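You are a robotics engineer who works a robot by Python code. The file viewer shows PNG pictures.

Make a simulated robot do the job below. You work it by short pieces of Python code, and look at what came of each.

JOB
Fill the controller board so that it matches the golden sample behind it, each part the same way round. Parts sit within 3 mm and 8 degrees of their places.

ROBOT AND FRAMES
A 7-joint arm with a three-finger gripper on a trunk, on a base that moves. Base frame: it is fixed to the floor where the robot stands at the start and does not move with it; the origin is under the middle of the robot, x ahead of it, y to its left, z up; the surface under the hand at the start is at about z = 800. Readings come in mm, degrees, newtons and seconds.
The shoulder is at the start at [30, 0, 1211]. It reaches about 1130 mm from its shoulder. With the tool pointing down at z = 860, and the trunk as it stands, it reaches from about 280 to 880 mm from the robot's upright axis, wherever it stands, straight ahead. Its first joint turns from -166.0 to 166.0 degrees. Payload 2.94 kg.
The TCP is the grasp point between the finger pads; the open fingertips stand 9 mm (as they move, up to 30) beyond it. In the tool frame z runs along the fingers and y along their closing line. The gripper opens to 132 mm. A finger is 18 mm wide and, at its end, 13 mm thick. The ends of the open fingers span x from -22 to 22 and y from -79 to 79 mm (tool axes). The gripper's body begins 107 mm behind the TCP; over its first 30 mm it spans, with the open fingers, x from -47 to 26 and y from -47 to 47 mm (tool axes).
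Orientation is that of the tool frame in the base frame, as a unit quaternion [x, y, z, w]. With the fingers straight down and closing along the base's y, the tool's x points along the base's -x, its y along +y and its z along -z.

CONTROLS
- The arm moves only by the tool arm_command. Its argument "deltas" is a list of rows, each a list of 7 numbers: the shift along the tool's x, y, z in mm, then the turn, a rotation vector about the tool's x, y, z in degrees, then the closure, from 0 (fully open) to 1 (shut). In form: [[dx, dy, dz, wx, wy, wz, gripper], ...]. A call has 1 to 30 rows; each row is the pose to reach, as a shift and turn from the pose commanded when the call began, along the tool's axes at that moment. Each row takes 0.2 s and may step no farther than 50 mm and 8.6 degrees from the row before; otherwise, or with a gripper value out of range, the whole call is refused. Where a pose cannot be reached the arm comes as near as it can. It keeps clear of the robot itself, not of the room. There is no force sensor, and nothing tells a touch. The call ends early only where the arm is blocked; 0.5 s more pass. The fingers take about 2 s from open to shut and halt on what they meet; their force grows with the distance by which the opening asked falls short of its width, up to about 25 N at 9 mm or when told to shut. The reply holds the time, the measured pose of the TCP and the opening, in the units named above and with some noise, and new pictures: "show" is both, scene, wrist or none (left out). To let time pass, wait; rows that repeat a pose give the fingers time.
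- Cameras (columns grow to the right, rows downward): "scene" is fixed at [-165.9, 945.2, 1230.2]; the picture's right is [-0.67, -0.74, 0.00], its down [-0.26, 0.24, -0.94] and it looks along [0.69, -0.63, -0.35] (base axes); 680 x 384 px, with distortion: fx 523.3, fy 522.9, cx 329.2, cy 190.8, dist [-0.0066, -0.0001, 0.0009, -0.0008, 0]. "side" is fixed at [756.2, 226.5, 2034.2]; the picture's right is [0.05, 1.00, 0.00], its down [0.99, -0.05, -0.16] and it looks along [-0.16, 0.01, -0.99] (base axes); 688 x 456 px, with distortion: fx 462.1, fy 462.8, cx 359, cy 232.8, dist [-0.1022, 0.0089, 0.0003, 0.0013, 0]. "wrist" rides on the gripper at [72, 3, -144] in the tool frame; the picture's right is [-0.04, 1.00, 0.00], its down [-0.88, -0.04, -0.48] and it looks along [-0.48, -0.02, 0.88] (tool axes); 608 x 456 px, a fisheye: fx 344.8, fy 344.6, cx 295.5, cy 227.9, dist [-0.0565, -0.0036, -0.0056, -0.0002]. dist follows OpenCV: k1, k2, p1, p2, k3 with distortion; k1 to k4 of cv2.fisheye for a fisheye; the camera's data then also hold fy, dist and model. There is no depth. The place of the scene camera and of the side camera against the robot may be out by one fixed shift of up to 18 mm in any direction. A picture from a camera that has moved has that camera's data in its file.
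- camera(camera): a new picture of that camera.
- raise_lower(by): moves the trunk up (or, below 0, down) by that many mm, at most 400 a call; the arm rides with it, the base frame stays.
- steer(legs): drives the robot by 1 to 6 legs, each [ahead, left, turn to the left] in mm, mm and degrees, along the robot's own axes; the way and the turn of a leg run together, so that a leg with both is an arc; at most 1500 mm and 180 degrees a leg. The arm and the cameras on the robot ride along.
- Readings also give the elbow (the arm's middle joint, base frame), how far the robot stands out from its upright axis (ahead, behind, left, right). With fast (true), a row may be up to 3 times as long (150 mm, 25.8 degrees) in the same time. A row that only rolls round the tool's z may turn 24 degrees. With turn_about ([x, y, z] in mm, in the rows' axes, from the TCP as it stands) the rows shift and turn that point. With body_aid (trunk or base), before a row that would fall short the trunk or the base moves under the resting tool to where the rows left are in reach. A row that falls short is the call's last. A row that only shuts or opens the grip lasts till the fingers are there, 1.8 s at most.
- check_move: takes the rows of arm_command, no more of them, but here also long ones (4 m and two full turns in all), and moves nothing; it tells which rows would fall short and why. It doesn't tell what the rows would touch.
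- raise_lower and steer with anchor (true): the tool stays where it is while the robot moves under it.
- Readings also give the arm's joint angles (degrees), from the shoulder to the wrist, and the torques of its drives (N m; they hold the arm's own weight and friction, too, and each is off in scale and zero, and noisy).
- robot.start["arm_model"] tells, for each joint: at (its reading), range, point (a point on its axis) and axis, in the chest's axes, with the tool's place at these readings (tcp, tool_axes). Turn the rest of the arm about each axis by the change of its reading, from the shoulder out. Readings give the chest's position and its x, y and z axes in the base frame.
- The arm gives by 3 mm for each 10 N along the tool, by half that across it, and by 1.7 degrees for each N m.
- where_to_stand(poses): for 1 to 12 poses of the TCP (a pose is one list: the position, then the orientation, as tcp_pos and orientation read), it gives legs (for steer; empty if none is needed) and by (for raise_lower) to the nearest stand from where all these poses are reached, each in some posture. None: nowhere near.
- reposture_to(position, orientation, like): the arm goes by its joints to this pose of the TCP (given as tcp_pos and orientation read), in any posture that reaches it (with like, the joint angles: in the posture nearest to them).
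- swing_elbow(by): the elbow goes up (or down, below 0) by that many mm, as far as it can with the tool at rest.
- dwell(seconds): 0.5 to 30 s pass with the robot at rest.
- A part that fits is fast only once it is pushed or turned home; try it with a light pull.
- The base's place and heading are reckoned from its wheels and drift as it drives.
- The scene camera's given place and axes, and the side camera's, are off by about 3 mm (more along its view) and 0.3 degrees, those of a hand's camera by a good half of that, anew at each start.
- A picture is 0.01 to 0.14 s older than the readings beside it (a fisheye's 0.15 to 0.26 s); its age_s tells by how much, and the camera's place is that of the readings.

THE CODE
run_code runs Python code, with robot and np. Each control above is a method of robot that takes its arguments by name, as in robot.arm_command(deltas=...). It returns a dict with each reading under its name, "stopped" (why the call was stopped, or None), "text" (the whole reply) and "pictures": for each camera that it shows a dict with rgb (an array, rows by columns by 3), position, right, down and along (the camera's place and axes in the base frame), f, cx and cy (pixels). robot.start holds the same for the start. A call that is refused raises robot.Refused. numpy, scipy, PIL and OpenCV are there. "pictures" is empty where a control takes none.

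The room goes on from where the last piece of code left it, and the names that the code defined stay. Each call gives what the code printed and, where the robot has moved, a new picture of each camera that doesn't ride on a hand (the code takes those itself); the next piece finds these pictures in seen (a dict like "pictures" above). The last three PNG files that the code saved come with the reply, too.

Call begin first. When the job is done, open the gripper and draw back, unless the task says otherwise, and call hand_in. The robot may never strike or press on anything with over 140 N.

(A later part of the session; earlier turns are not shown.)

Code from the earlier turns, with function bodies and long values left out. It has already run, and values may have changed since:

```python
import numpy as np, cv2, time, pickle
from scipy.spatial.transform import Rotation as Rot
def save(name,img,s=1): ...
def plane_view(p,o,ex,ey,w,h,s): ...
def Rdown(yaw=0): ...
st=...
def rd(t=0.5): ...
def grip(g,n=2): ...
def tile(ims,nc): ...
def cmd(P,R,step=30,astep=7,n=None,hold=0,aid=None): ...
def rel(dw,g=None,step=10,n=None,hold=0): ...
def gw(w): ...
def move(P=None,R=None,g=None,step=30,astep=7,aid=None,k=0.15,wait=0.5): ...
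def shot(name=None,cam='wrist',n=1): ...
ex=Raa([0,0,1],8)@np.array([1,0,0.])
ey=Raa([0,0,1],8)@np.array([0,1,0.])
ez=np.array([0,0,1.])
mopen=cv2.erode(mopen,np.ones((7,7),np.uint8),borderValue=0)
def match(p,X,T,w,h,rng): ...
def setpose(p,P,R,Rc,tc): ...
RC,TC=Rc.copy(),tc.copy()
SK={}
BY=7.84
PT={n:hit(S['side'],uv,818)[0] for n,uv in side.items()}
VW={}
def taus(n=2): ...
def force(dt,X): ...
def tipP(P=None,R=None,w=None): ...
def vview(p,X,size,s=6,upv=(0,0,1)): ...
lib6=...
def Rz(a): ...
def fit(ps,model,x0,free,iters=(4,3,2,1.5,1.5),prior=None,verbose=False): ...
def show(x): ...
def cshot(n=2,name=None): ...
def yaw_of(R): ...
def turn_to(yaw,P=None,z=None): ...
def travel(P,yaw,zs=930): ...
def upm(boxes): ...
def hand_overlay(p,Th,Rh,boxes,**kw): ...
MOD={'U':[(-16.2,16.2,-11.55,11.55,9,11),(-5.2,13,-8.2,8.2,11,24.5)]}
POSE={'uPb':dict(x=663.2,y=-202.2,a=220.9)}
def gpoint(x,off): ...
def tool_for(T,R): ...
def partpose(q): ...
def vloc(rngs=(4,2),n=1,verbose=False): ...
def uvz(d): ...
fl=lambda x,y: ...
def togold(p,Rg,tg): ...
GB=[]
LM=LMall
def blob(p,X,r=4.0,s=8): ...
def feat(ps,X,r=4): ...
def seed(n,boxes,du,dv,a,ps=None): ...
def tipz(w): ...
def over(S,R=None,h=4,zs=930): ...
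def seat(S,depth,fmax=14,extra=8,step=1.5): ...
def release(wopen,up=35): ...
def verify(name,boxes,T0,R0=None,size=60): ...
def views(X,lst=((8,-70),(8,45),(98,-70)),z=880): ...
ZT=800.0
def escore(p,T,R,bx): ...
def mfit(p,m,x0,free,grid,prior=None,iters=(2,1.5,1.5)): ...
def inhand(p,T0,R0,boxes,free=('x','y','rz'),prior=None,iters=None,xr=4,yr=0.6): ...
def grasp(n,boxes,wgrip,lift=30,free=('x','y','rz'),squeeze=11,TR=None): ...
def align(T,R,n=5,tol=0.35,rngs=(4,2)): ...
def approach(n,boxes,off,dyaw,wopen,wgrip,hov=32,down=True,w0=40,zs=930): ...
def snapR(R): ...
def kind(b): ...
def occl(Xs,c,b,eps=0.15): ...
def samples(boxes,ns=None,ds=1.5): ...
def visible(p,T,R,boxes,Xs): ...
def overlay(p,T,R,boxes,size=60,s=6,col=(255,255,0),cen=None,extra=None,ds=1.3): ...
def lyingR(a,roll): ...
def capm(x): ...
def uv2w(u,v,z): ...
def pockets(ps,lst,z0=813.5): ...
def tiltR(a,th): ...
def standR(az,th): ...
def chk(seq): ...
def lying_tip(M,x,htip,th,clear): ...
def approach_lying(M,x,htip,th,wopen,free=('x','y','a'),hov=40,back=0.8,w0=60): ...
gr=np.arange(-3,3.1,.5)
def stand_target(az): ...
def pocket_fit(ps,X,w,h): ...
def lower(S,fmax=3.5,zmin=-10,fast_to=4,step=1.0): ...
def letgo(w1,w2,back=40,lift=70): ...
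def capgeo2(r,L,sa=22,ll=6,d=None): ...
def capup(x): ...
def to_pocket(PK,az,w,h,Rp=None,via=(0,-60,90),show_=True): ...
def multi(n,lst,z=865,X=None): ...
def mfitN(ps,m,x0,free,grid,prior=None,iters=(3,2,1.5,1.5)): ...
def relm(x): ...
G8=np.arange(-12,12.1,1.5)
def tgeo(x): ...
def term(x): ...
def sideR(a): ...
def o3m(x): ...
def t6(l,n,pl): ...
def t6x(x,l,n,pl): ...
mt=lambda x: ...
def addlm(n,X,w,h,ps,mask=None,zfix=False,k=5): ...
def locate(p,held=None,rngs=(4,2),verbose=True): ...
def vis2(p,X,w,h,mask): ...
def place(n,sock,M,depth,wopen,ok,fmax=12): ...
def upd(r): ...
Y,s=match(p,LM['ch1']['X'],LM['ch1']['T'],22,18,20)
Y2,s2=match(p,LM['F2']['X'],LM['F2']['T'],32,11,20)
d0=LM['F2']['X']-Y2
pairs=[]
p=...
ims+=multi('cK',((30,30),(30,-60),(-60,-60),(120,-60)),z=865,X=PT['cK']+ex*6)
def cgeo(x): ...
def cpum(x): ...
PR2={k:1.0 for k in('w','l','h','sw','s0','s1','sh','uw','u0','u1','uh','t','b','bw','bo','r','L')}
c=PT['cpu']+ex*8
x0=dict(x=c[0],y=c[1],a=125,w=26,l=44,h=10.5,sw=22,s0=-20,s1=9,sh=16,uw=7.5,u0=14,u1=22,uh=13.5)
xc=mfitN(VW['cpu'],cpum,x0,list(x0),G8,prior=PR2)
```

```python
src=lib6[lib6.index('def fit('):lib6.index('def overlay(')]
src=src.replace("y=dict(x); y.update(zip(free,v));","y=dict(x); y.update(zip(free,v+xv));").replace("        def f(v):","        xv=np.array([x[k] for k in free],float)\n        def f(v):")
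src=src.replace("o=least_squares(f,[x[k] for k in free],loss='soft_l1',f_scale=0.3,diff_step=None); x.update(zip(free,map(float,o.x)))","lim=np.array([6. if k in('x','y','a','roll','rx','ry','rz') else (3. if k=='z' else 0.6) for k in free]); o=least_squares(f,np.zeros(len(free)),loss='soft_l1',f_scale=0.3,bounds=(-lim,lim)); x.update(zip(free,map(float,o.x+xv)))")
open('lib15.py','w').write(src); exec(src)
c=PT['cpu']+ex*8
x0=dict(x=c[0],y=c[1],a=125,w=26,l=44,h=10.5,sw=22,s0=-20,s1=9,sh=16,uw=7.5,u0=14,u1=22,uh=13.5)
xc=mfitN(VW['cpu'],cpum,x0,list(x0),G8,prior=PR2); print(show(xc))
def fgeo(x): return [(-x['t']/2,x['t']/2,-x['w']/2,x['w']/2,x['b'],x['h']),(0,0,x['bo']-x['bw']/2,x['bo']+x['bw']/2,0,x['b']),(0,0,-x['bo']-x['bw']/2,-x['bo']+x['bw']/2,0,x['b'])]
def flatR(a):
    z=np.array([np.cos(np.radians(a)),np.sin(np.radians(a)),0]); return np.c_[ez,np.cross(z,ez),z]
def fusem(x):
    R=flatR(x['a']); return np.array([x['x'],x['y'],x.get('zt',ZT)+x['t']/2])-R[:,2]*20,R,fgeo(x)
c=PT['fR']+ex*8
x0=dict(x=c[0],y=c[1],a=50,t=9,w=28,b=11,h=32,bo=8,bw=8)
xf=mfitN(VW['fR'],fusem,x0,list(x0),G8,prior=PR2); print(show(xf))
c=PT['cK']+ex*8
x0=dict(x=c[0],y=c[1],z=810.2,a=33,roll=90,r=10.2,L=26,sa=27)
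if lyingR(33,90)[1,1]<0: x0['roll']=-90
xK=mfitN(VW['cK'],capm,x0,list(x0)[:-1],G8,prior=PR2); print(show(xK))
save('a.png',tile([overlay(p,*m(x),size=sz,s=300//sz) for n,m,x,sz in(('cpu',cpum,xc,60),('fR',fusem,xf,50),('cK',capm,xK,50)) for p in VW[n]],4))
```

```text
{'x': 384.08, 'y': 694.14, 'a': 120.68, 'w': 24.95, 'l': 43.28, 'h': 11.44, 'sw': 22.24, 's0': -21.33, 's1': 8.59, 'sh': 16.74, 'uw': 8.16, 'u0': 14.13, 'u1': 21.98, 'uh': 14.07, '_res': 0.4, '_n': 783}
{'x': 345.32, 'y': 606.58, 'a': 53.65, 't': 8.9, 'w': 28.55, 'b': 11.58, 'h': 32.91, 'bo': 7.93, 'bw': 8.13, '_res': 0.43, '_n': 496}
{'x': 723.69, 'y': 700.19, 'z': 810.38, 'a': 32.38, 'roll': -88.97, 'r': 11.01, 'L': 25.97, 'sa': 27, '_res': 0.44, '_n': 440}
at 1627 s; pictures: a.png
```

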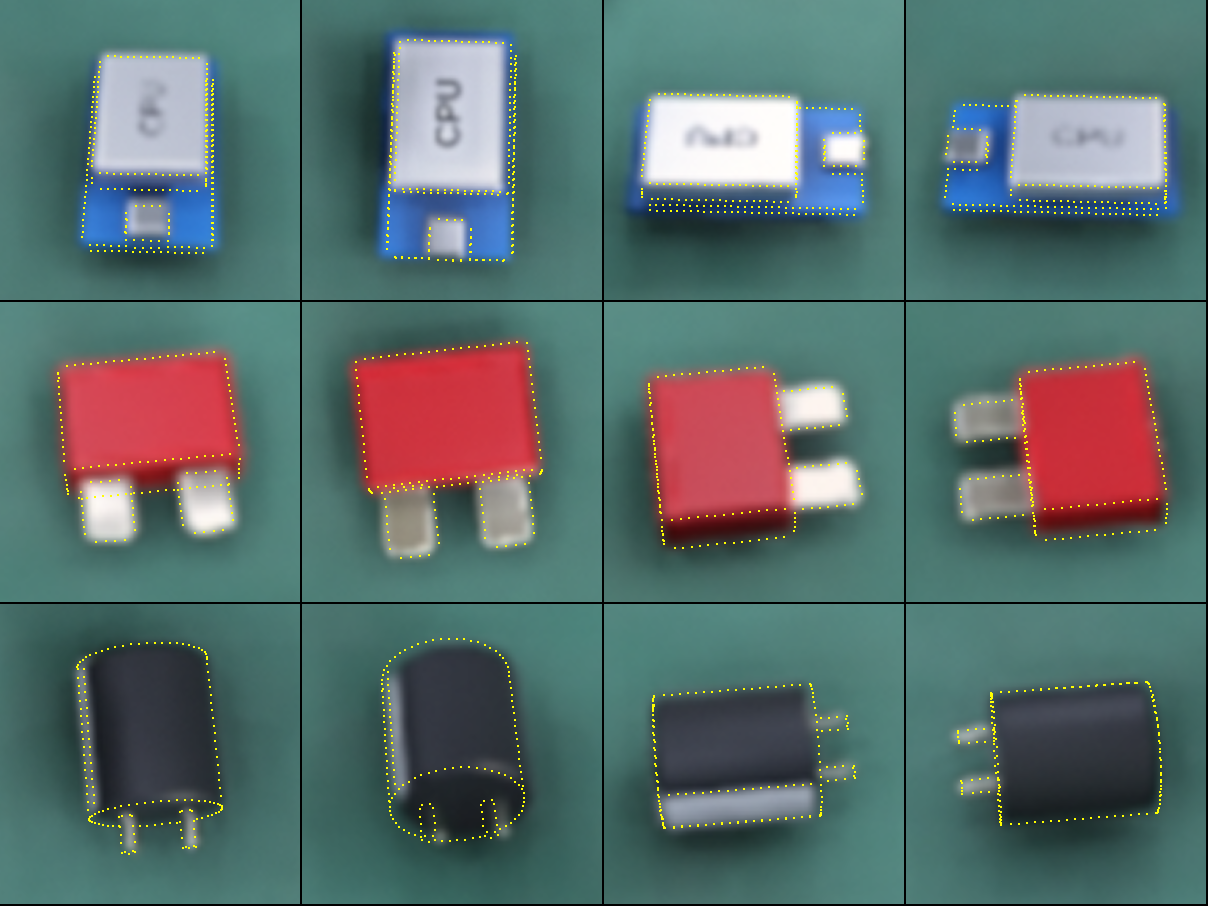

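```python
x1=dict(xc,l=45.5,w=26,h=10.5,s0=-20.3,s1=9.6,u0=15.1,u1=23); c=gpoint(xc,(0,-1,0)); x1['x'],x1['y']=c[:2]
xc=fit(VW['cpu'],cpum,x1,[k for k in x0 if 0]+['x','y','a','l','w','s0','s1','sh','u0','u1'],prior=PR2,iters=(1.5,1.5)); print(show(xc))
ps=[q for q in GB if vis2(q,SK['U5']+[0,0,8],46,28,mopen)]
mg=lambda x:(SK['U5']+Rz(BY)@np.array([x['x'],x['y'],x['z']]),Rz(BY),cgeo(xc))
xg_=fit(ps,mg,dict(x=0,y=0,z=-6.5),['x','y','z'],iters=(3,2,1.5)); print(len(ps),show(xg_))
ims=[overlay(p,*mg(xg_)) for p in ps[:2]]
MOD['CPU']=cgeo(xc); POSE['cpu']=dict(x=xc['x'],y=xc['y'],a=xc['a'])
ims+=approach('cpu',MOD['CPU'],(0,0,7),-90,37,26,hov=30,w0=50,zs=900)
save('a.png',tile(ims,4))
```

```text
{'x': 385.08, 'y': 694.52, 'a': 120.39, 'w': 25.62, 'l': 45.26, 'h': 10.5, 'sw': 22.24, 's0': -20.24, 's1': 9.88, 'sh': 16.93, 'uw': 8.16, 'u0': 15.18, 'u1': 22.91, 'uh': 14.07, '_res': 0.5, '_n': 771}
4 {'x': 0.28, 'y': 0.16, 'z': -7.1, '_res': 0.45, '_n': 763}
{'x': 384.37, 'y': 695.4, 'a': 120.28, '_res': 0.72, '_n': 206}
down: F [-0.75  0.73  0.32] read-cmd [-0.36  0.2  -0.46] off [0.41 0.21 0.  ]
at 1644 s; pictures: scene, side, a.png
```

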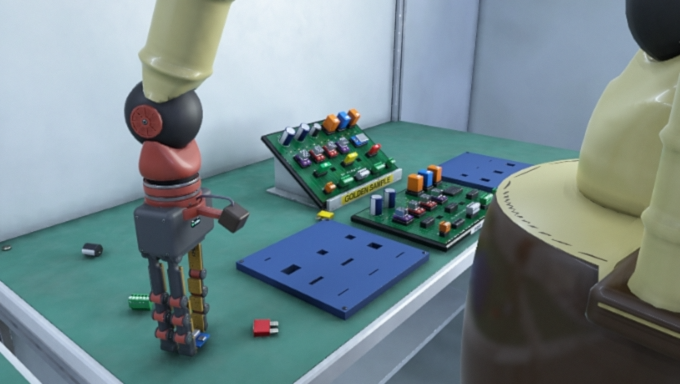

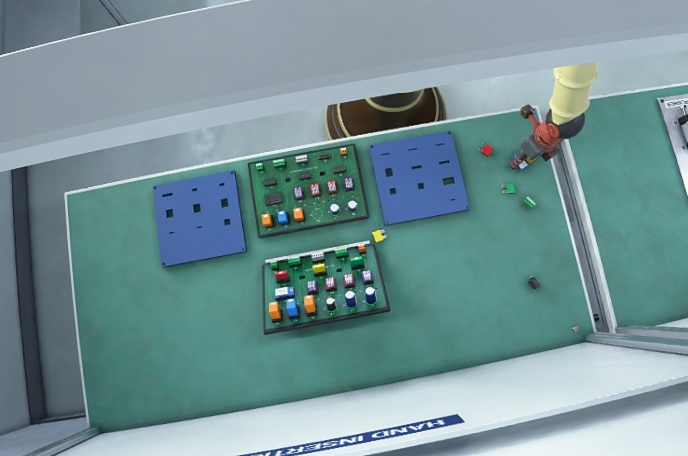

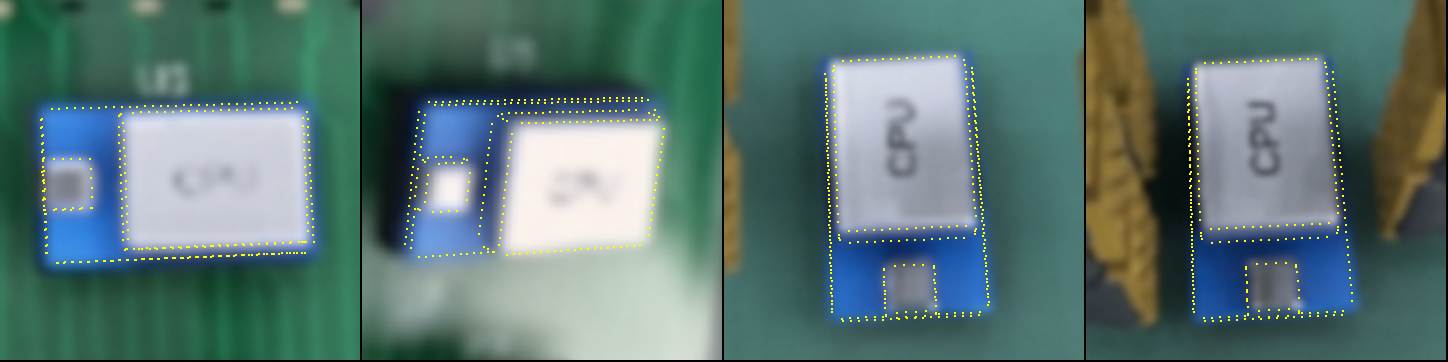

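```python
ims=grasp('cpu',MOD['CPU'],26,free=('x','y'))
travel([430,400,930],-20)
q=over(SK['U5']); ims.append(hand_overlay(q,*st.held)); print(st.lres)
save('a.png',tile(ims,2))
```

```text
width 26.1
width 26.1
in hand {'x': 1.05, 'y': -0.04, 'z': 0, 'rx': 0, 'ry': 0, 'rz': 0, '_res': 0.48, '_n': 140}
Th [ 0.59 -0.06 36.78]
align 0.49 0.29 err [ 0.19 -0.22  0.1 ] [-0.45 -0.05 -0.1 ]
align 0.26 err [-0.26  0.01  0.44] [-0.41 -0.11 -0.07]
{'ch2': 0.02, 't2': 0.12, 'lX3': 0.08, 'lX4': 0.02, 'pR2': 1.26, 'lX5': 0.18, 'lF2': 0.11, 'plus3': 0.03, 'pU4': 0.16}
at 1666 s; pictures: scene, side, a.png
```

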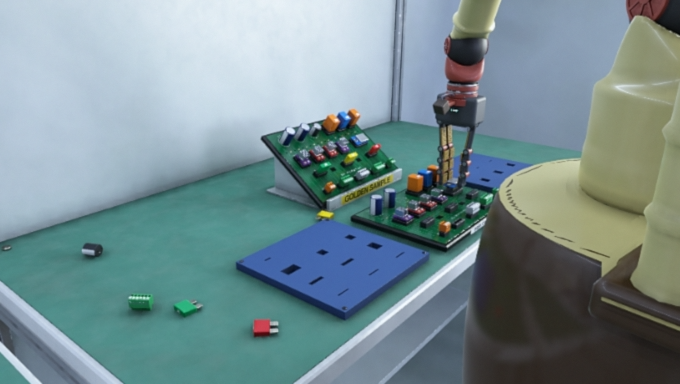

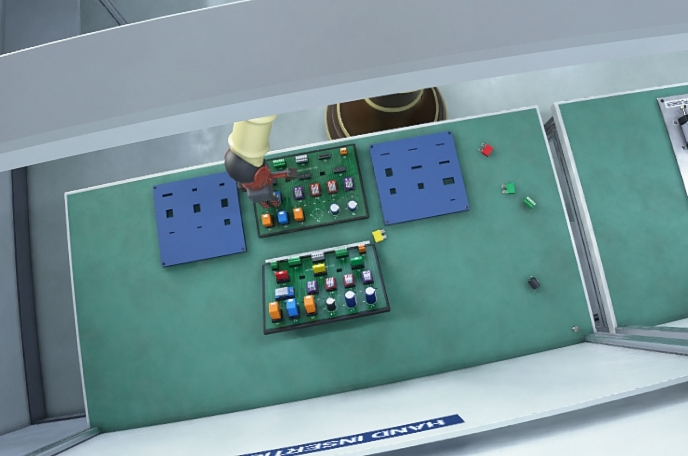

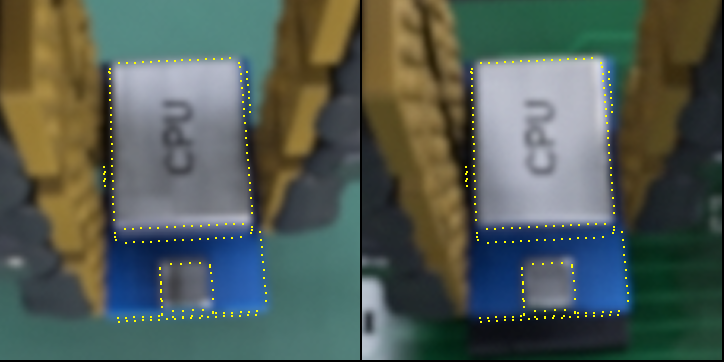

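```python
d=seat(SK['U5'],7,fmax=11,step=1.2); assert d<-4.5
release(35,up=50); ims=[verify('U5',MOD['CPU'],SK['U5']+[0,0,-7])]
c=PT['g6a']+ex*8; M=upm(MOD['X6'])
x=mfitN(VW['g6a'],M,dict(x=c[0],y=c[1],a=-47),['x','y','a'],np.arange(-8,8.1,1)); print(show(x)); POSE['g6a']=x; ims.append(overlay(VW['g6a'][0],*M(x)))
travel([430,400,930],10)
ims+=approach('g6a',MOD['X6'],(0,0,10.5),90,27,15,hov=32,w0=45)[1:]
save('a.png',tile(ims,3))
```

```text
2.1/0N 1.1/-0N 0.0/0N -0.2/1N -1.2/5N -1.4/5N -6.4/-0N -6.4/1N -6.4/4N -6.4/6N -6.5/8N -6.5/11N -6.5/14N
end [-1.08 -0.05 -6.5 ] F [-6.49 -1.98 14.33]
open 35.2
verify U5 {'x': 0.46, 'y': 0.12, 'a': 1.6, '_res': 0.53, '_n': 173}
{'x': 504.25, 'y': 708.14, 'a': -46.6, '_res': 0.4, '_n': 171}
{'x': 504.42, 'y': 708.85, 'a': -46.88, '_res': 0.25, '_n': 168}
down: F [ 0.04  0.27 -0.12] read-cmd [ 0.36 -0.42 -1.11] off [-0.26 -0.75  0.  ]
at 1712 s; pictures: scene, side, a.png
```

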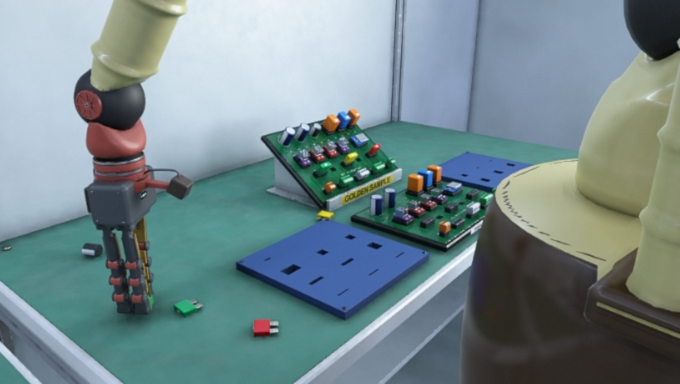

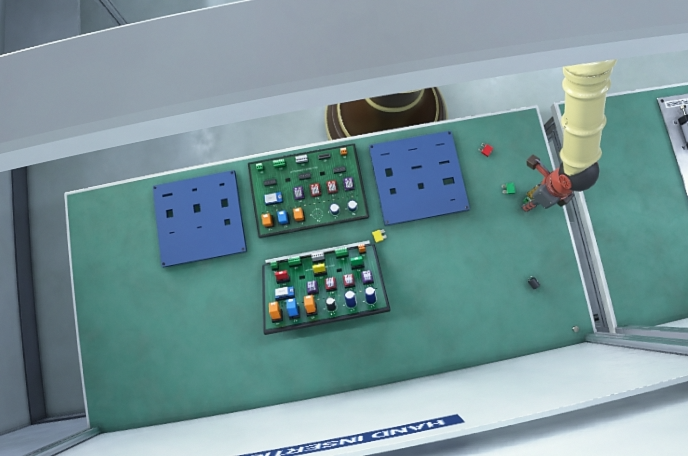

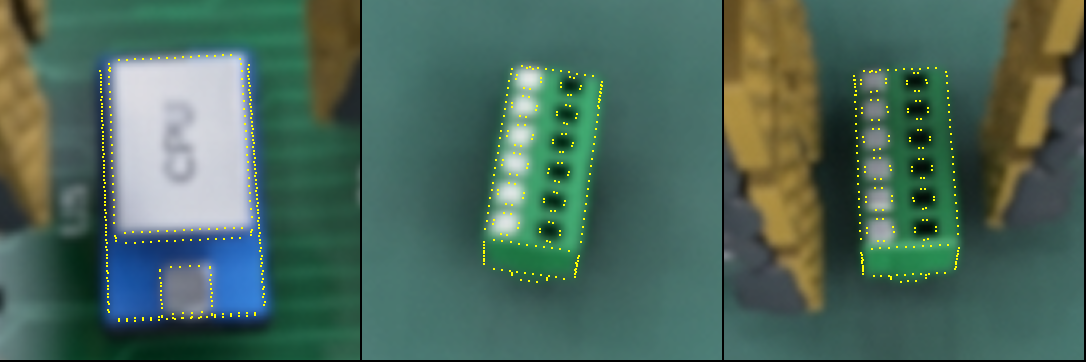

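```python
ims=grasp('g6a',MOD['X6'],15,free=('x','y'))
travel([440,420,930],60)
q=over(SK['X2']); ims.append(hand_overlay(q,*st.held)); print(st.lres,st.q)
save('a.png',tile(ims,2))
```

```text
width 15.1
width 15.1
in hand {'x': -0.51, 'y': 0.36, 'z': 0, 'rx': 0, 'ry': 0, 'rz': 0, '_res': 0.26, '_n': 134}
Th [ 0.19 -0.02 39.03]
align 0.52 err [0.51 0.1  0.22] [ 0.01 -0.19  0.04]
align 0.67 0.54 0.50 0.46 0.98 err [-0.97  0.16  0.69] [-0.05 -0.27  0.03]
{'C3': 0.15, 'F2': 0.02, 'ch1': 0.11, 't1': 0.26, 't2': 0.26, 'd0': 0.25, 'd1': 0.09, 'd2': 0.2, 'd3': 0.2, 'd4': 0.14, 'd5': 0.11, 'lF1': 0.76, 'lF2': 0.29, 'plus1': 0.11, 'plus2': 0.08, 'plus3': 0.11, 'pU2': 0.34, 'pU3': 0.32, 'pU4': 0.17} [  31.6   15.8   45.8  100.     0.1   18.6 -129.6]
at 1734 s; pictures: scene, side, a.png
```

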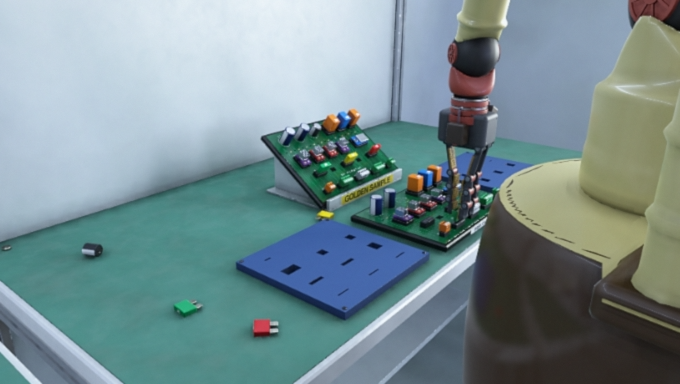

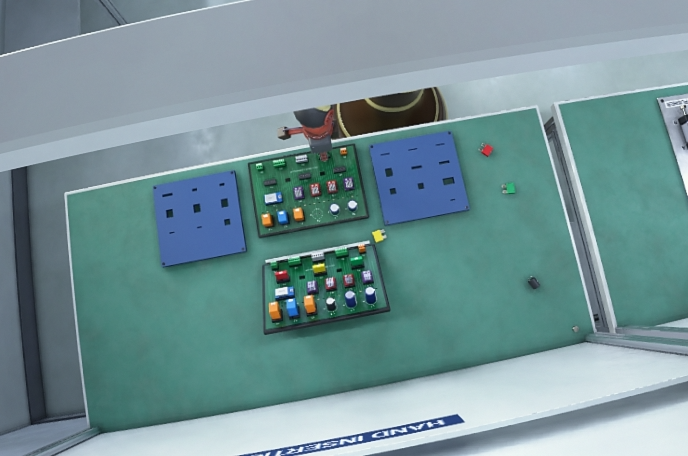

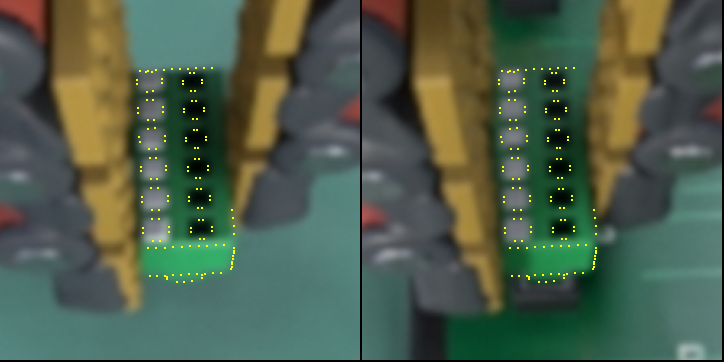

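```python
q=align(SK['X2']+[0,0,4],Rz(BY),tol=0.55,n=4)
d=seat(SK['X2'],8,fmax=12,step=1.3); assert d<-5.5
release(27,up=50); ims=[verify('X2',MOD['X6'],SK['X2']+[0,0,-7.5])]
PKL=uv2w(-307,60,813.2)
xK.update(r=10.7,L=26,z=810.7)
travel([450,450,950],0,zs=950); travel([690,680,950],xK['a']+180-360,zs=950) if False else None
b=np.array(st.r['robot x, y, heading']); az=np.degrees(np.arctan2(700-b[1],723-b[0])); print('az',az,'q7',(-(xK['a']+180-az)+180)%360-180)
for az in(-127,-82,-37):
    Rs=standR(az,12); Pp=PKL+[0,0,27]-Rs[:,2]*27
    print(az,chk([([450,450,950],Rdown(az+180-360*(az>0))),(Pp+[0,0,90],Rs),(Pp,Rs)]))
```

```text
align 0.96 0.30 err [ 0.26 -0.15  0.39] [ 0.03 -0.26  0.04]
2.8/0N 1.1/0N -0.0/-0N -1.6/-0N -2.3/3N -4.0/0N -5.7/0N -6.4/0N -8.0/-0N -7.8/3N -7.8/7N -7.8/10N -7.9/13N
end [ 0.09 -0.13 -7.88] F [-0.9  -3.26 12.56]
open 27.6
verify X2 {'x': -0.14, 'y': -0.27, 'a': -0.57, '_res': 0.27, '_n': 162}
az 21.81522084134571 q7 169.43156792574945
-127 every row is in reach
-82 every row is in reach
-37 every row is in reach
at 1766 s; pictures: scene, side
```

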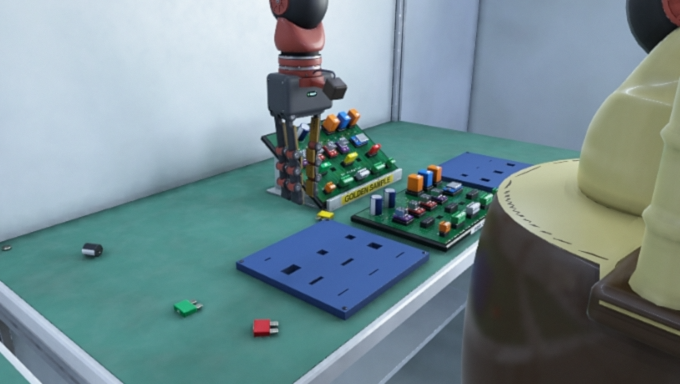

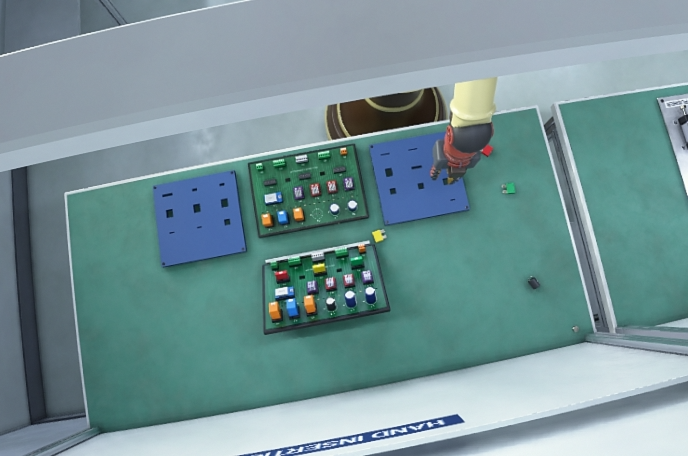

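```python
def vpick(M,x,hs,yaw_off,wopen,wgrip,ztip,zs=930,w0=55):
    """straight-down pick of a lying part, centred hs along it"""
    def tp(x,h):
        T,R,_=M(x); c=T+R[:,2]*hs; return np.array([c[0],c[1],ztip+h+tipz(wgrip)])
    st.g=gw(w0); travel(tp(x,40),x['a']+yaw_off,zs=zs); rd(0.5); g3_=np.arange(-4,4.1,1.0)
    p=cshot(); x=mfit(p,M,x,('x','y','a'),(('x',g3_),('y',g3_)),iters=(3,2,1.5)); ims=[overlay(p,*M(x))]; print(show(x))
    st.g=gw(wopen); cmd(tp(x,24),Rdown(x['a']+yaw_off),step=10,hold=4); rd(0.8)
    p=cshot(); x=mfit(p,M,x,('x','y','a'),(('x',gr),('y',gr))); R=Rdown(x['a']+yaw_off); cmd(tp(x,24),R); t0=None
    for h in (20,16,12,8,5,2.5,0):
        cmd(tp(x,h),R,step=4); t=taus(1)
        if t0 is None: t0=t
        F=force(t-t0,tipP())
        if F[2]>4: rel([0,0,10]); raise RuntimeError('touch at %.1f %s'%(h,F))
    for it in range(2):
        p=cshot(); x=mfit(p,M,x,('x','y'),(('x',gr),('y',gr))); e=tp(x,0)-st.Pc
        if np.linalg.norm(e)<0.9 or it: break
        rel(e*0.9); rd(0.5)
    print('down F',F,'off',e,st.P-st.Pc); ims.append(overlay(p,*M(x)))
    return x,ims
def setdown(T,R,wopen,fmax=2.0,zs=900):
    Pt,Rt=tool_for(T+[0,0,12],R); travel(Pt,yaw_of(Rt),zs=zs); cmd(Pt,Rt)
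xK,ims=vpick(capm,xK,19,0,33,21.4,803)
T,R,geo=capm(xK); ims+=grasp('cK',geo,21.4,TR=(T,R),free=('x','y'),lift=40)
save('a.png',tile(ims,3))
```

```text
{'x': 722.76, 'y': 697.75, 'z': 810.7, 'a': 32.23, 'roll': -88.97, 'r': 10.7, 'L': 26, 'sa': 27, '_res': 0.39, '_n': 108}
down F [-0.07 -0.07 -0.58] off [ 0.22 -0.14  0.  ] [-0.39  1.54 -0.51]
width 21.8
width 21.8
in hand {'x': -0.01, 'y': 0.54, 'z': 0, 'rx': 0, 'ry': 0, 'rz': 0, '_res': 0.48, '_n': 86}
Th [18.88  0.31 21.63]
at 1792 s; pictures: scene, side, a.png
```

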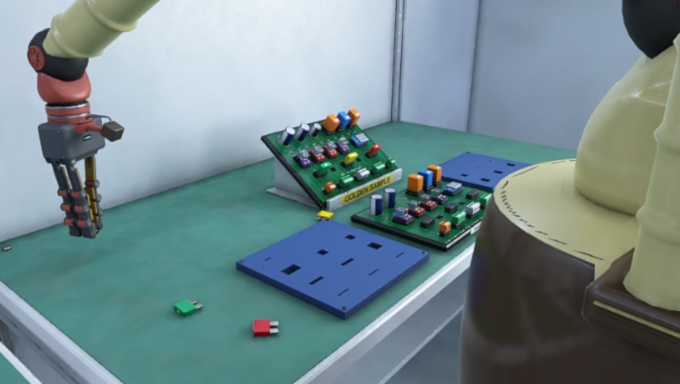

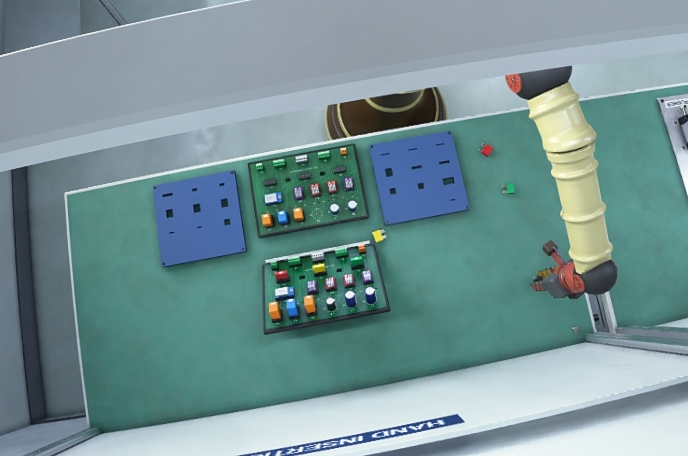

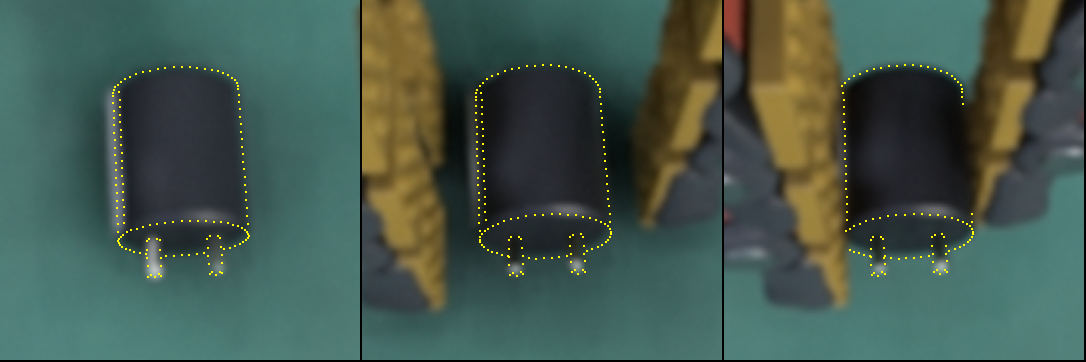

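```python
xK.update(r=10.9,z=810.9)
xn=dict(xK,x=630,y=540,a=150,z=810.7); T,R,geo=capm(xn)
setdown(T,R,33,zs=880)
h=lower(T,fmax=2,zmin=-4,fast_to=4,step=0.8)
rel([0,0,max(0,st.F[2]-0.8)/2.6]); 
for w in (19,27,40): grip(gw(w),2)
st.held=None; rd(1); rel([0,0,8],step=3); rel([0,0,45],step=12); rd(1)
xn['z']=810.9; p=cshot(); xn=mfit(p,capm,xn,('x','y','a'),(('x',gr),('y',gr))); ims=[overlay(p,*capm(xn))]; print(show(xn))
travel([630,540,900],xn['a']-180,zs=900)
xn,i2=approach_lying(capm,xn,6+26.5,12,31,back=0.4)
T,R,geo=capm(xn); print('tip along cap',R.T@(tipP()-T))
save('a.png',tile(ims+i2,3))
```

```text
3.2/0.0 2.4/0.5 1.6/-0.4 0.8/0.2 0.0/-0.6 -0.8/-0.8 -1.6/2.9 F [ 0.26 -0.73  2.86] read-cmd [0.15 0.39 0.99]
{'x': 631.22, 'y': 540.97, 'z': 810.9, 'a': 149.88, 'roll': -88.97, 'r': 10.9, 'L': 26, 'sa': 27, '_res': 0.28, '_n': 109}
{'x': 630.79, 'y': 540.6, 'z': 810.9, 'a': 151.35, 'roll': -88.97, 'r': 10.9, 'L': 26, 'sa': 27, '_res': 0.35, '_n': 151}
{'x': 630.2, 'y': 542.01, 'z': 810.9, 'a': 150.89, 'roll': -88.97, 'r': 10.9, 'L': 26, 'sa': 27, '_res': 0.47, '_n': 146}
off [ 1. -1.  0.]
F [np.float64(0.3), np.float64(0.2), np.float64(-0.4), np.float64(1.0), np.float64(4.7)] corner at touch 799.8 read-cmd [0.69 0.99 0.45]
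{'x': 632.05, 'y': 540.25, 'z': 810.9, 'a': 150.89, 'roll': -88.97, 'r': 10.9, 'L': 26, 'sa': 27, '_res': 0.57, '_n': 149}
tip along cap [ 6.07 -0.39 33.74]
at 1846 s; pictures: scene, side, a.png
```

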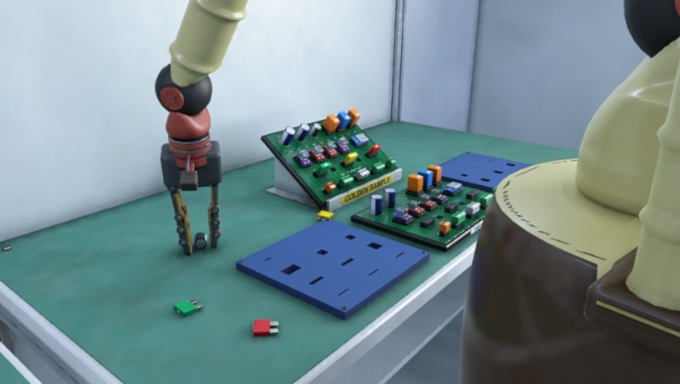

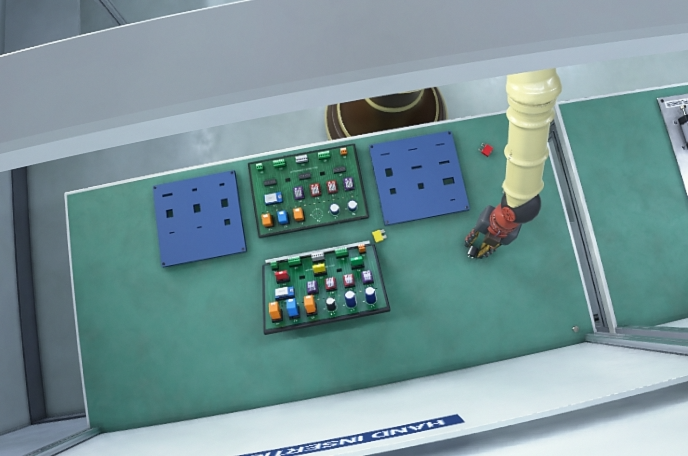

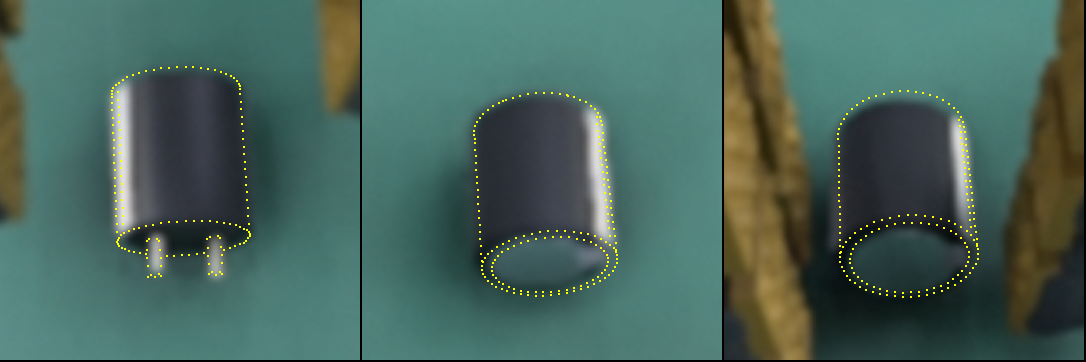

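```python
ims=grasp('cK',geo,21.8,TR=(T+R[:,2]*1.5,R),free=('x','y'),lift=40)
print('tip in part',st.held[1].T@(np.array([0,0,tipz(st.w)])-st.held[0]))
move([st.Pc[0],st.Pc[1],950]); move(st.Pc,Rdown(-29)); turn_to(53,[500,480,950])
X,i2=to_pocket(PKL,-127,15.5,15.5,via=np.array([30,40,90]))
print(st.q,st.r['elbow'])
save('a.png',tile(ims+i2,3))
```

```text
width 21.9
width 21.9
in hand {'x': 0.14, 'y': 1.24, 'z': 0, 'rx': 0, 'ry': 0, 'rz': 0, '_res': 0.59, '_n': 109}
Th [-32.65   0.96  30.93]
tip in part [ 5.29  0.87 32.26]
pocket {'x': 0.4, 'y': -1.76, '_res': 0.23, '_n': 38} [-305.2    60.15    1.2 ]
[-1.88 -0.02 25.1 ] [0.52 0.63 0.55]
pocket {'x': 0.52, 'y': -0.22, '_res': 0.23, '_n': 38} [-304.91   60.63    1.2 ]
[-0.67 -0.49 19.1 ] [0.89 0.22 1.25]
[-21.3  70.   22.5  54.6 -32.6 105.8 -17.2] [370.4, 545.9, 1257.1]
at 1869 s; pictures: scene, side, a.png
```

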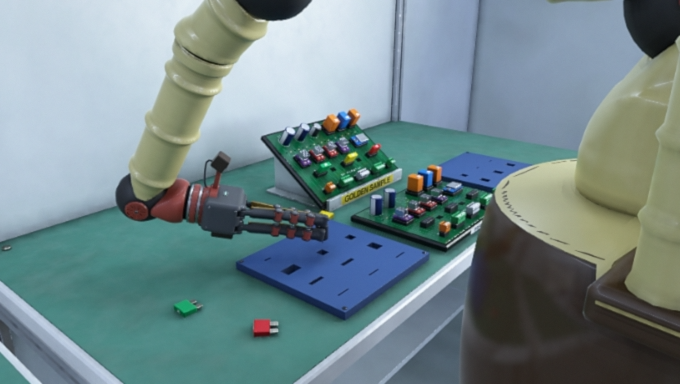

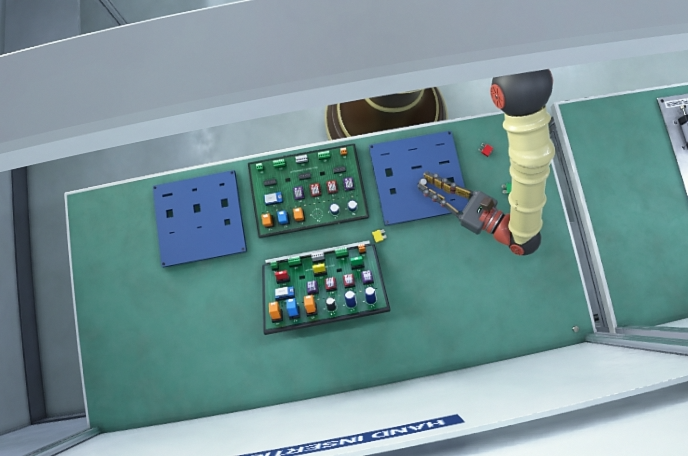

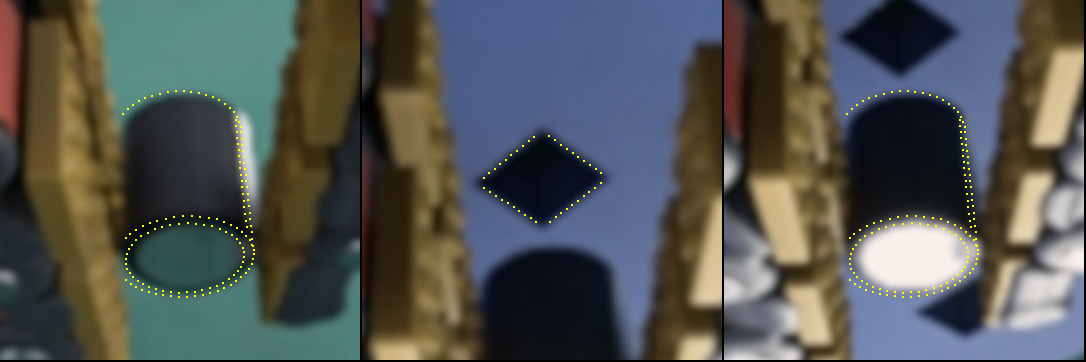

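```python
Th,Rh,geo=st.held; st.held=(Th-[0,0.7,0],Rh,geo); rel(st.Rc[:,1]*0.7)
h=lower(X,fmax=2.5); assert h<-4
s=shot(cam='scene',n=4); p=cshot(); T,R=partpose(p); ims=[vview(s,T+[0,0,25],(90,90),4)[0]]
T,R=letgo(29,44)
a0=np.degrees(np.arctan2(R[1,0],R[0,0])); print('cap yaw',a0)
move([PKL[0]+10,PKL[1]+10,930],Rdown(53),step=15,astep=6); grip(gw(60),2)
b=np.array(st.r['robot x, y, heading']); az=np.degrees(np.arctan2(PKL[1]-b[1],PKL[0]-b[0])); print('q7',(-(a0-90-az)+180)%360-180)
Rr=Rdown(a0-90); travel([*(PKL[:2]+Rr[:2,0]*10),872],a0-90,zs=900); p=cshot(n=3)
x0=dict(x=PKL[0],y=PKL[1],z=807.2,a=a0,r=10.6,L=26,sa=27,d=8.8)
x=mfit(p,capup,x0,['x','y','a','sa','d','r'],(('x',gr),('y',gr)),iters=(3,2,1.5,1.5)); print(show(x))
ims.append(overlay(p,*capup(x))); save('a.png',tile(ims,2))
```

```text
3.0/0.0 2.0/0.0 1.0/0.3 0.0/0.1 -1.0/0.1 -2.0/-0.2 -3.0/0.1 -4.0/0.1 -5.0/-0.2 -6.0/3.1 F [-1.8   0.78  3.1 ] read-cmd [-0.01 -1.42  1.05]
cap yaw -125.93772732839749
q7 -140.88033058903557
{'x': 447.13, 'y': 411.2, 'z': 807.2, 'a': -121.49, 'r': 9.73, 'L': 26, 'sa': 29.4, 'd': 9.69, '_res': 0.35, '_n': 139}
at 1902 s; pictures: scene, side, a.png
```

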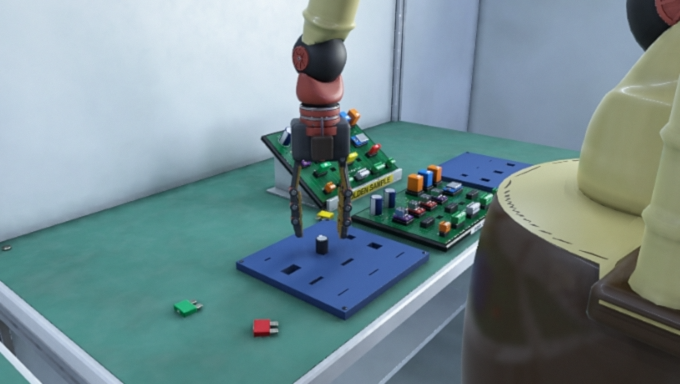

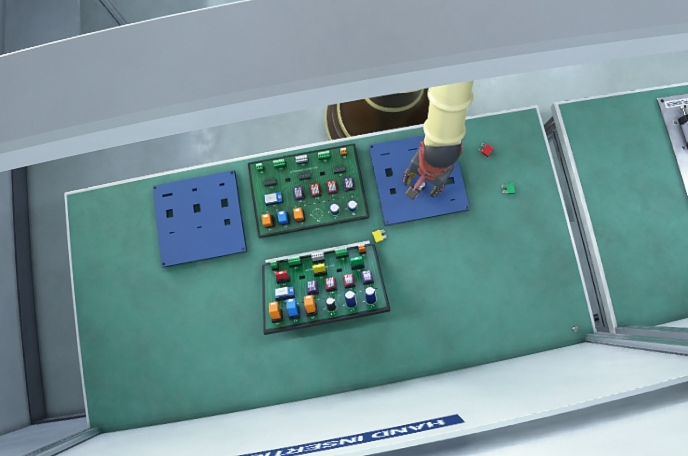

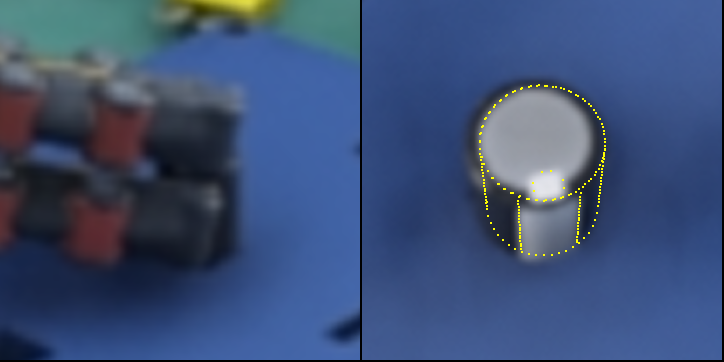

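```python
x0.update(r=10.55,d=8.6,a=-117,sa=28)
x=mfit(p,capup,x0,['x','y','a','sa'],(('x',np.arange(-4,4.1,.5)),('y',np.arange(-4,4.1,.5))),iters=(2,1.5,1.5)); print(show(x))
ims=[overlay(p,*capup(x))]
MOD['CK']=capgeo2(10.55,26,x['sa'],d=8.6); POSE['cK']=dict(x=x['x'],y=x['y'],z=807.2,a=x['a'])
ims+=approach('cK',MOD['CK'],(0,0,13),-90,32,21,hov=36,zs=880,w0=48)[1:]
ims+=grasp('cK',MOD['CK'],21,free=('x','y','rz'))
print(Rot.from_matrix(st.held[1]).as_euler('xyz',degrees=True))
travel([460,350,930],20)
q=over(SK['C3'],zs=930); ims.append(hand_overlay(q,*st.held,extra=[SK['C3']+ey*5,SK['C3']-ey*5])); print(st.lres)
save('a.png',tile(ims,4))
```

```text
{'x': 446.12, 'y': 410.58, 'z': 807.2, 'a': -115.43, 'r': 10.55, 'L': 26, 'sa': 28.69, 'd': 8.6, '_res': 0.22, '_n': 141}
{'x': 446.06, 'y': 411.31, 'z': 807.2, 'a': -117.91, '_res': 0.3, '_n': 104}
down: F [-0.17  0.66 -0.34] read-cmd [-0.16 -0.26  0.13] off [-0.3   0.81  0.  ]
width 21.0
width 21.0
in hand {'x': -0.49, 'y': 0.93, 'z': 0, 'rx': 0, 'ry': 0, 'rz': -3.15, '_res': 0.17, '_n': 117}
Th [-1.17  0.4  42.29]
[180.     0.    86.85]
align 0.95 0.36 err [ 0.16  0.32 -0.28] [-0.2  -0.12 -0.27]
align 0.38 0.81 0.93 0.39 0.30 err [-0.26  0.15  0.49] [-0.13 -0.26 -0.29]
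{'F1': 0.24, 'F2': 0.07, 'ch1': 0.16, 'ch2': 0.01, 't1': 0.04, 't2': 0.07, 'd0': 0.21, 'd1': 0.2, 'd2': 0.05, 'd8': 0.05, 'lX2': 0.04, 'lX3': 0.16, 'lX4': 0.24, 'lX1': 0.2, 'lF1': 0.06, 'lF2': 0.02, 'plus1': 0.23, 'pU3': 1.53}
at 1940 s; pictures: scene, side, a.png
```

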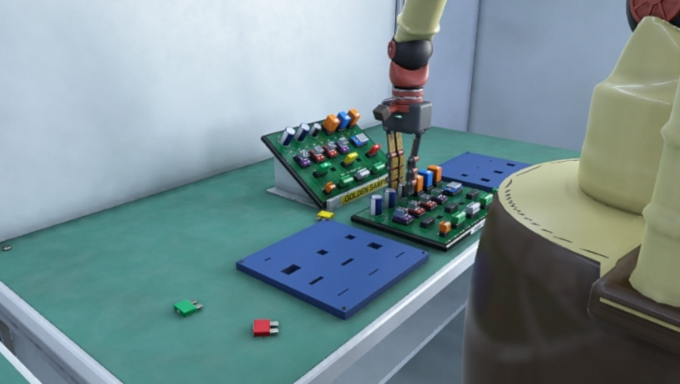

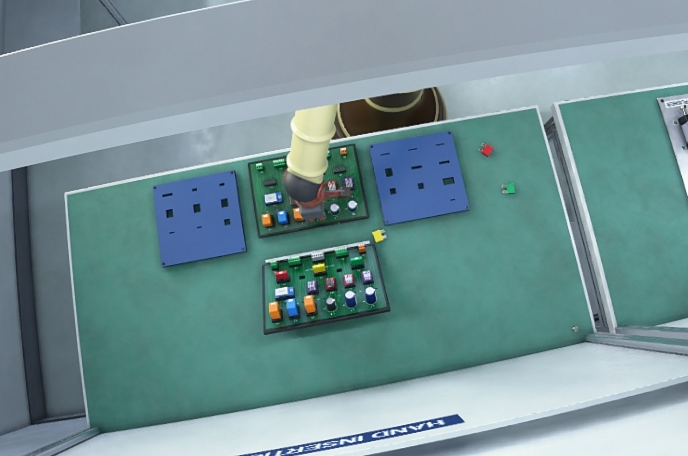

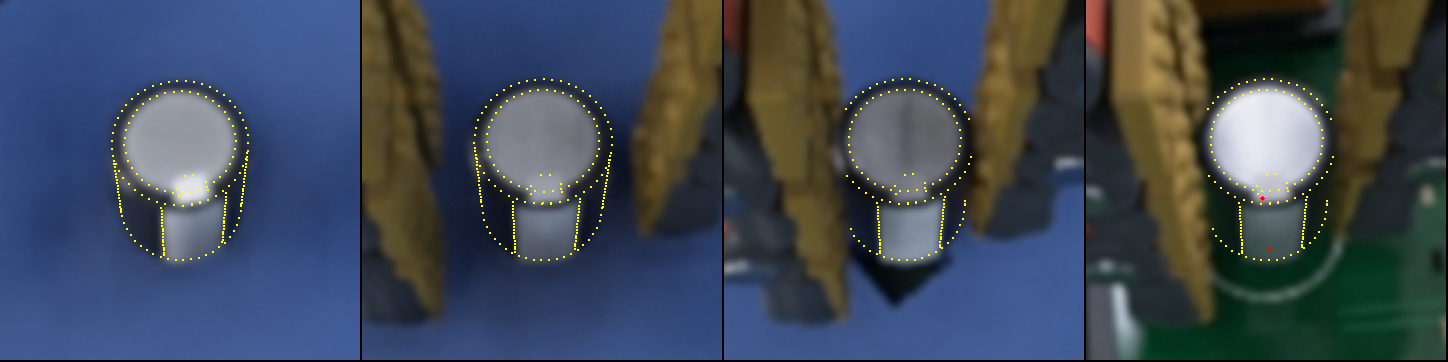

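```python
d=seat(SK['C3'],6,fmax=12,step=1.3); assert d<-4
release(32,up=55); ims=[verify('C3',MOD['CK'],SK['C3']+[0,0,-6])]
FD=dict(t=8.9,w=28.5,b=11.5,h=32.9,bo=7.95,bw=8.1); xf.update(FD)
travel([440,420,930],20)
xf,i2=vpick(fusem,xf,22,0,39,28.5,802.0,zs=900); ims+=i2[1:]
T,R,FG=fusem(xf); ims+=grasp('fR',FG,28.5,TR=(T,R),free=('x','y'),lift=45)
EV=20
Re=flatR(BY+90); Te=uv2w(-427,EV,813.2+4.45)-Re[:,2]*27
setdown(Te,Re,39,zs=890); rd(0.5); p=cshot(n=3)
im=plane_view(p,uv2w(-427,EV,813.2),-ey,-ex,80,60,6)
for k in range(-40,41,5): cv2.line(im,(240+k*6,0),(240+k*6,10 if k else 360),(255,255,0),1)
ims.append(im); save('a.png',tile(ims,4))
```

```text
3.5/0N 1.9/0N -0.2/1N -1.0/1N -1.5/1N -3.6/-1N -4.5/0N -6.3/0N -6.1/2N -6.2/5N -6.2/9N -6.2/13N
end [ 0.06  0.09 -6.19] F [-1.62 -3.22 13.15]
open 32.1
verify C3 {'x': 0.29, 'y': -0.07, 'a': 3.4, '_res': 0.43, '_n': 64}
{'x': 345.37, 'y': 605.83, 'a': 53.76, 't': 8.9, 'w': 28.5, 'b': 11.5, 'h': 32.9, 'bo': 7.95, 'bw': 8.1, '_res': 0.47, '_n': 109}
down F [-0.14  0.84  0.15] off [-0.51 -0.62  0.  ] [0.16 2.11 0.64]
width 29.4
width 29.4
in hand {'x': -0.35, 'y': 0.19, 'z': 0, 'rx': 0, 'ry': 0, 'rz': 0, '_res': 0.35, '_n': 80}
Th [22.45  0.24 27.53]
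at 1995 s; pictures: scene, side, a.png
```

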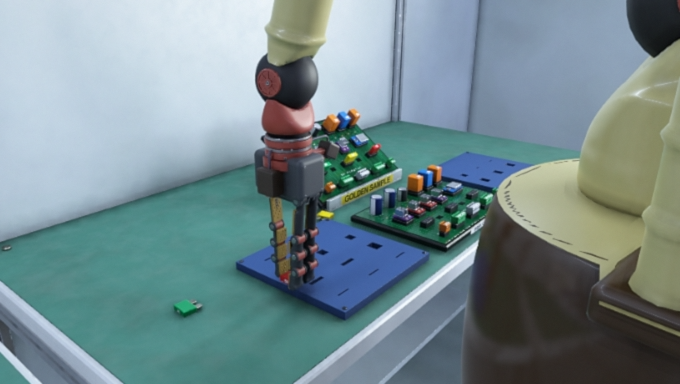

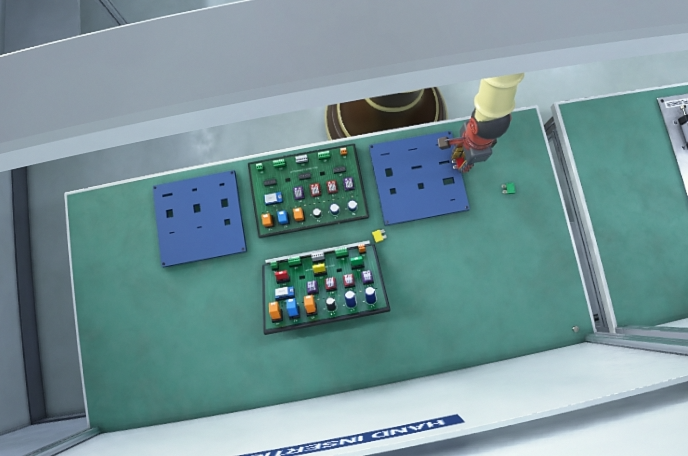

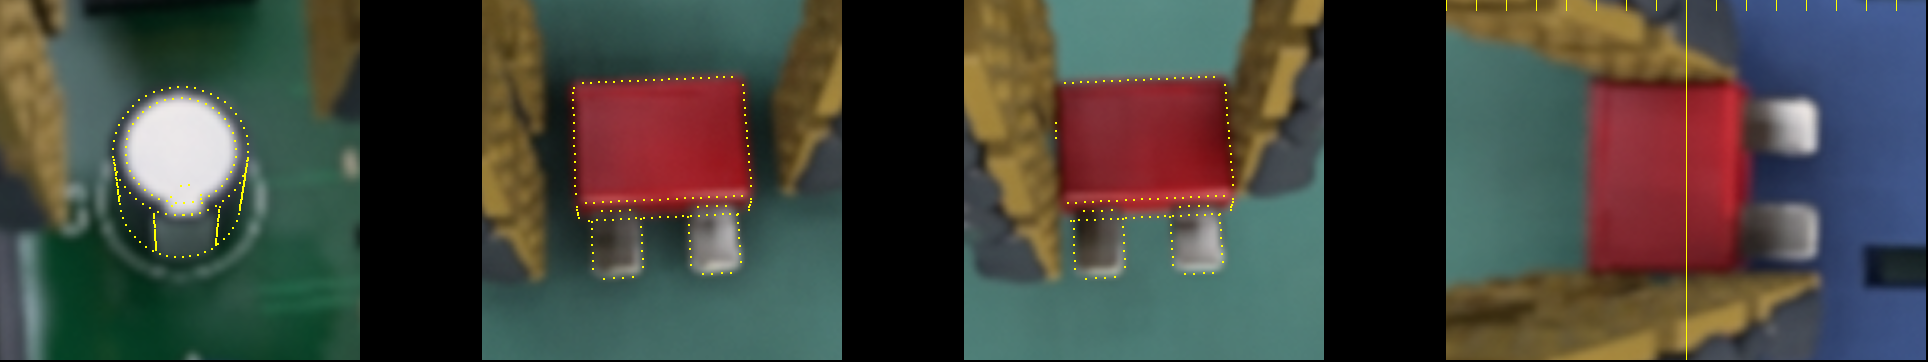

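```python
def edgeview(p):
    im=plane_view(p,uv2w(-427,EV,813.2),-ey,-ex,70,220,3.5).copy()
    for k in range(-30,31,5): cv2.line(im,(int(122.5+k*3.5),0),(int(122.5+k*3.5),10 if k else 770),(255,255,0),1)
    return np.ascontiguousarray(np.rot90(im))
save('a.png',edgeview(p))
```

```text
at 1995 s; pictures: a.png
```

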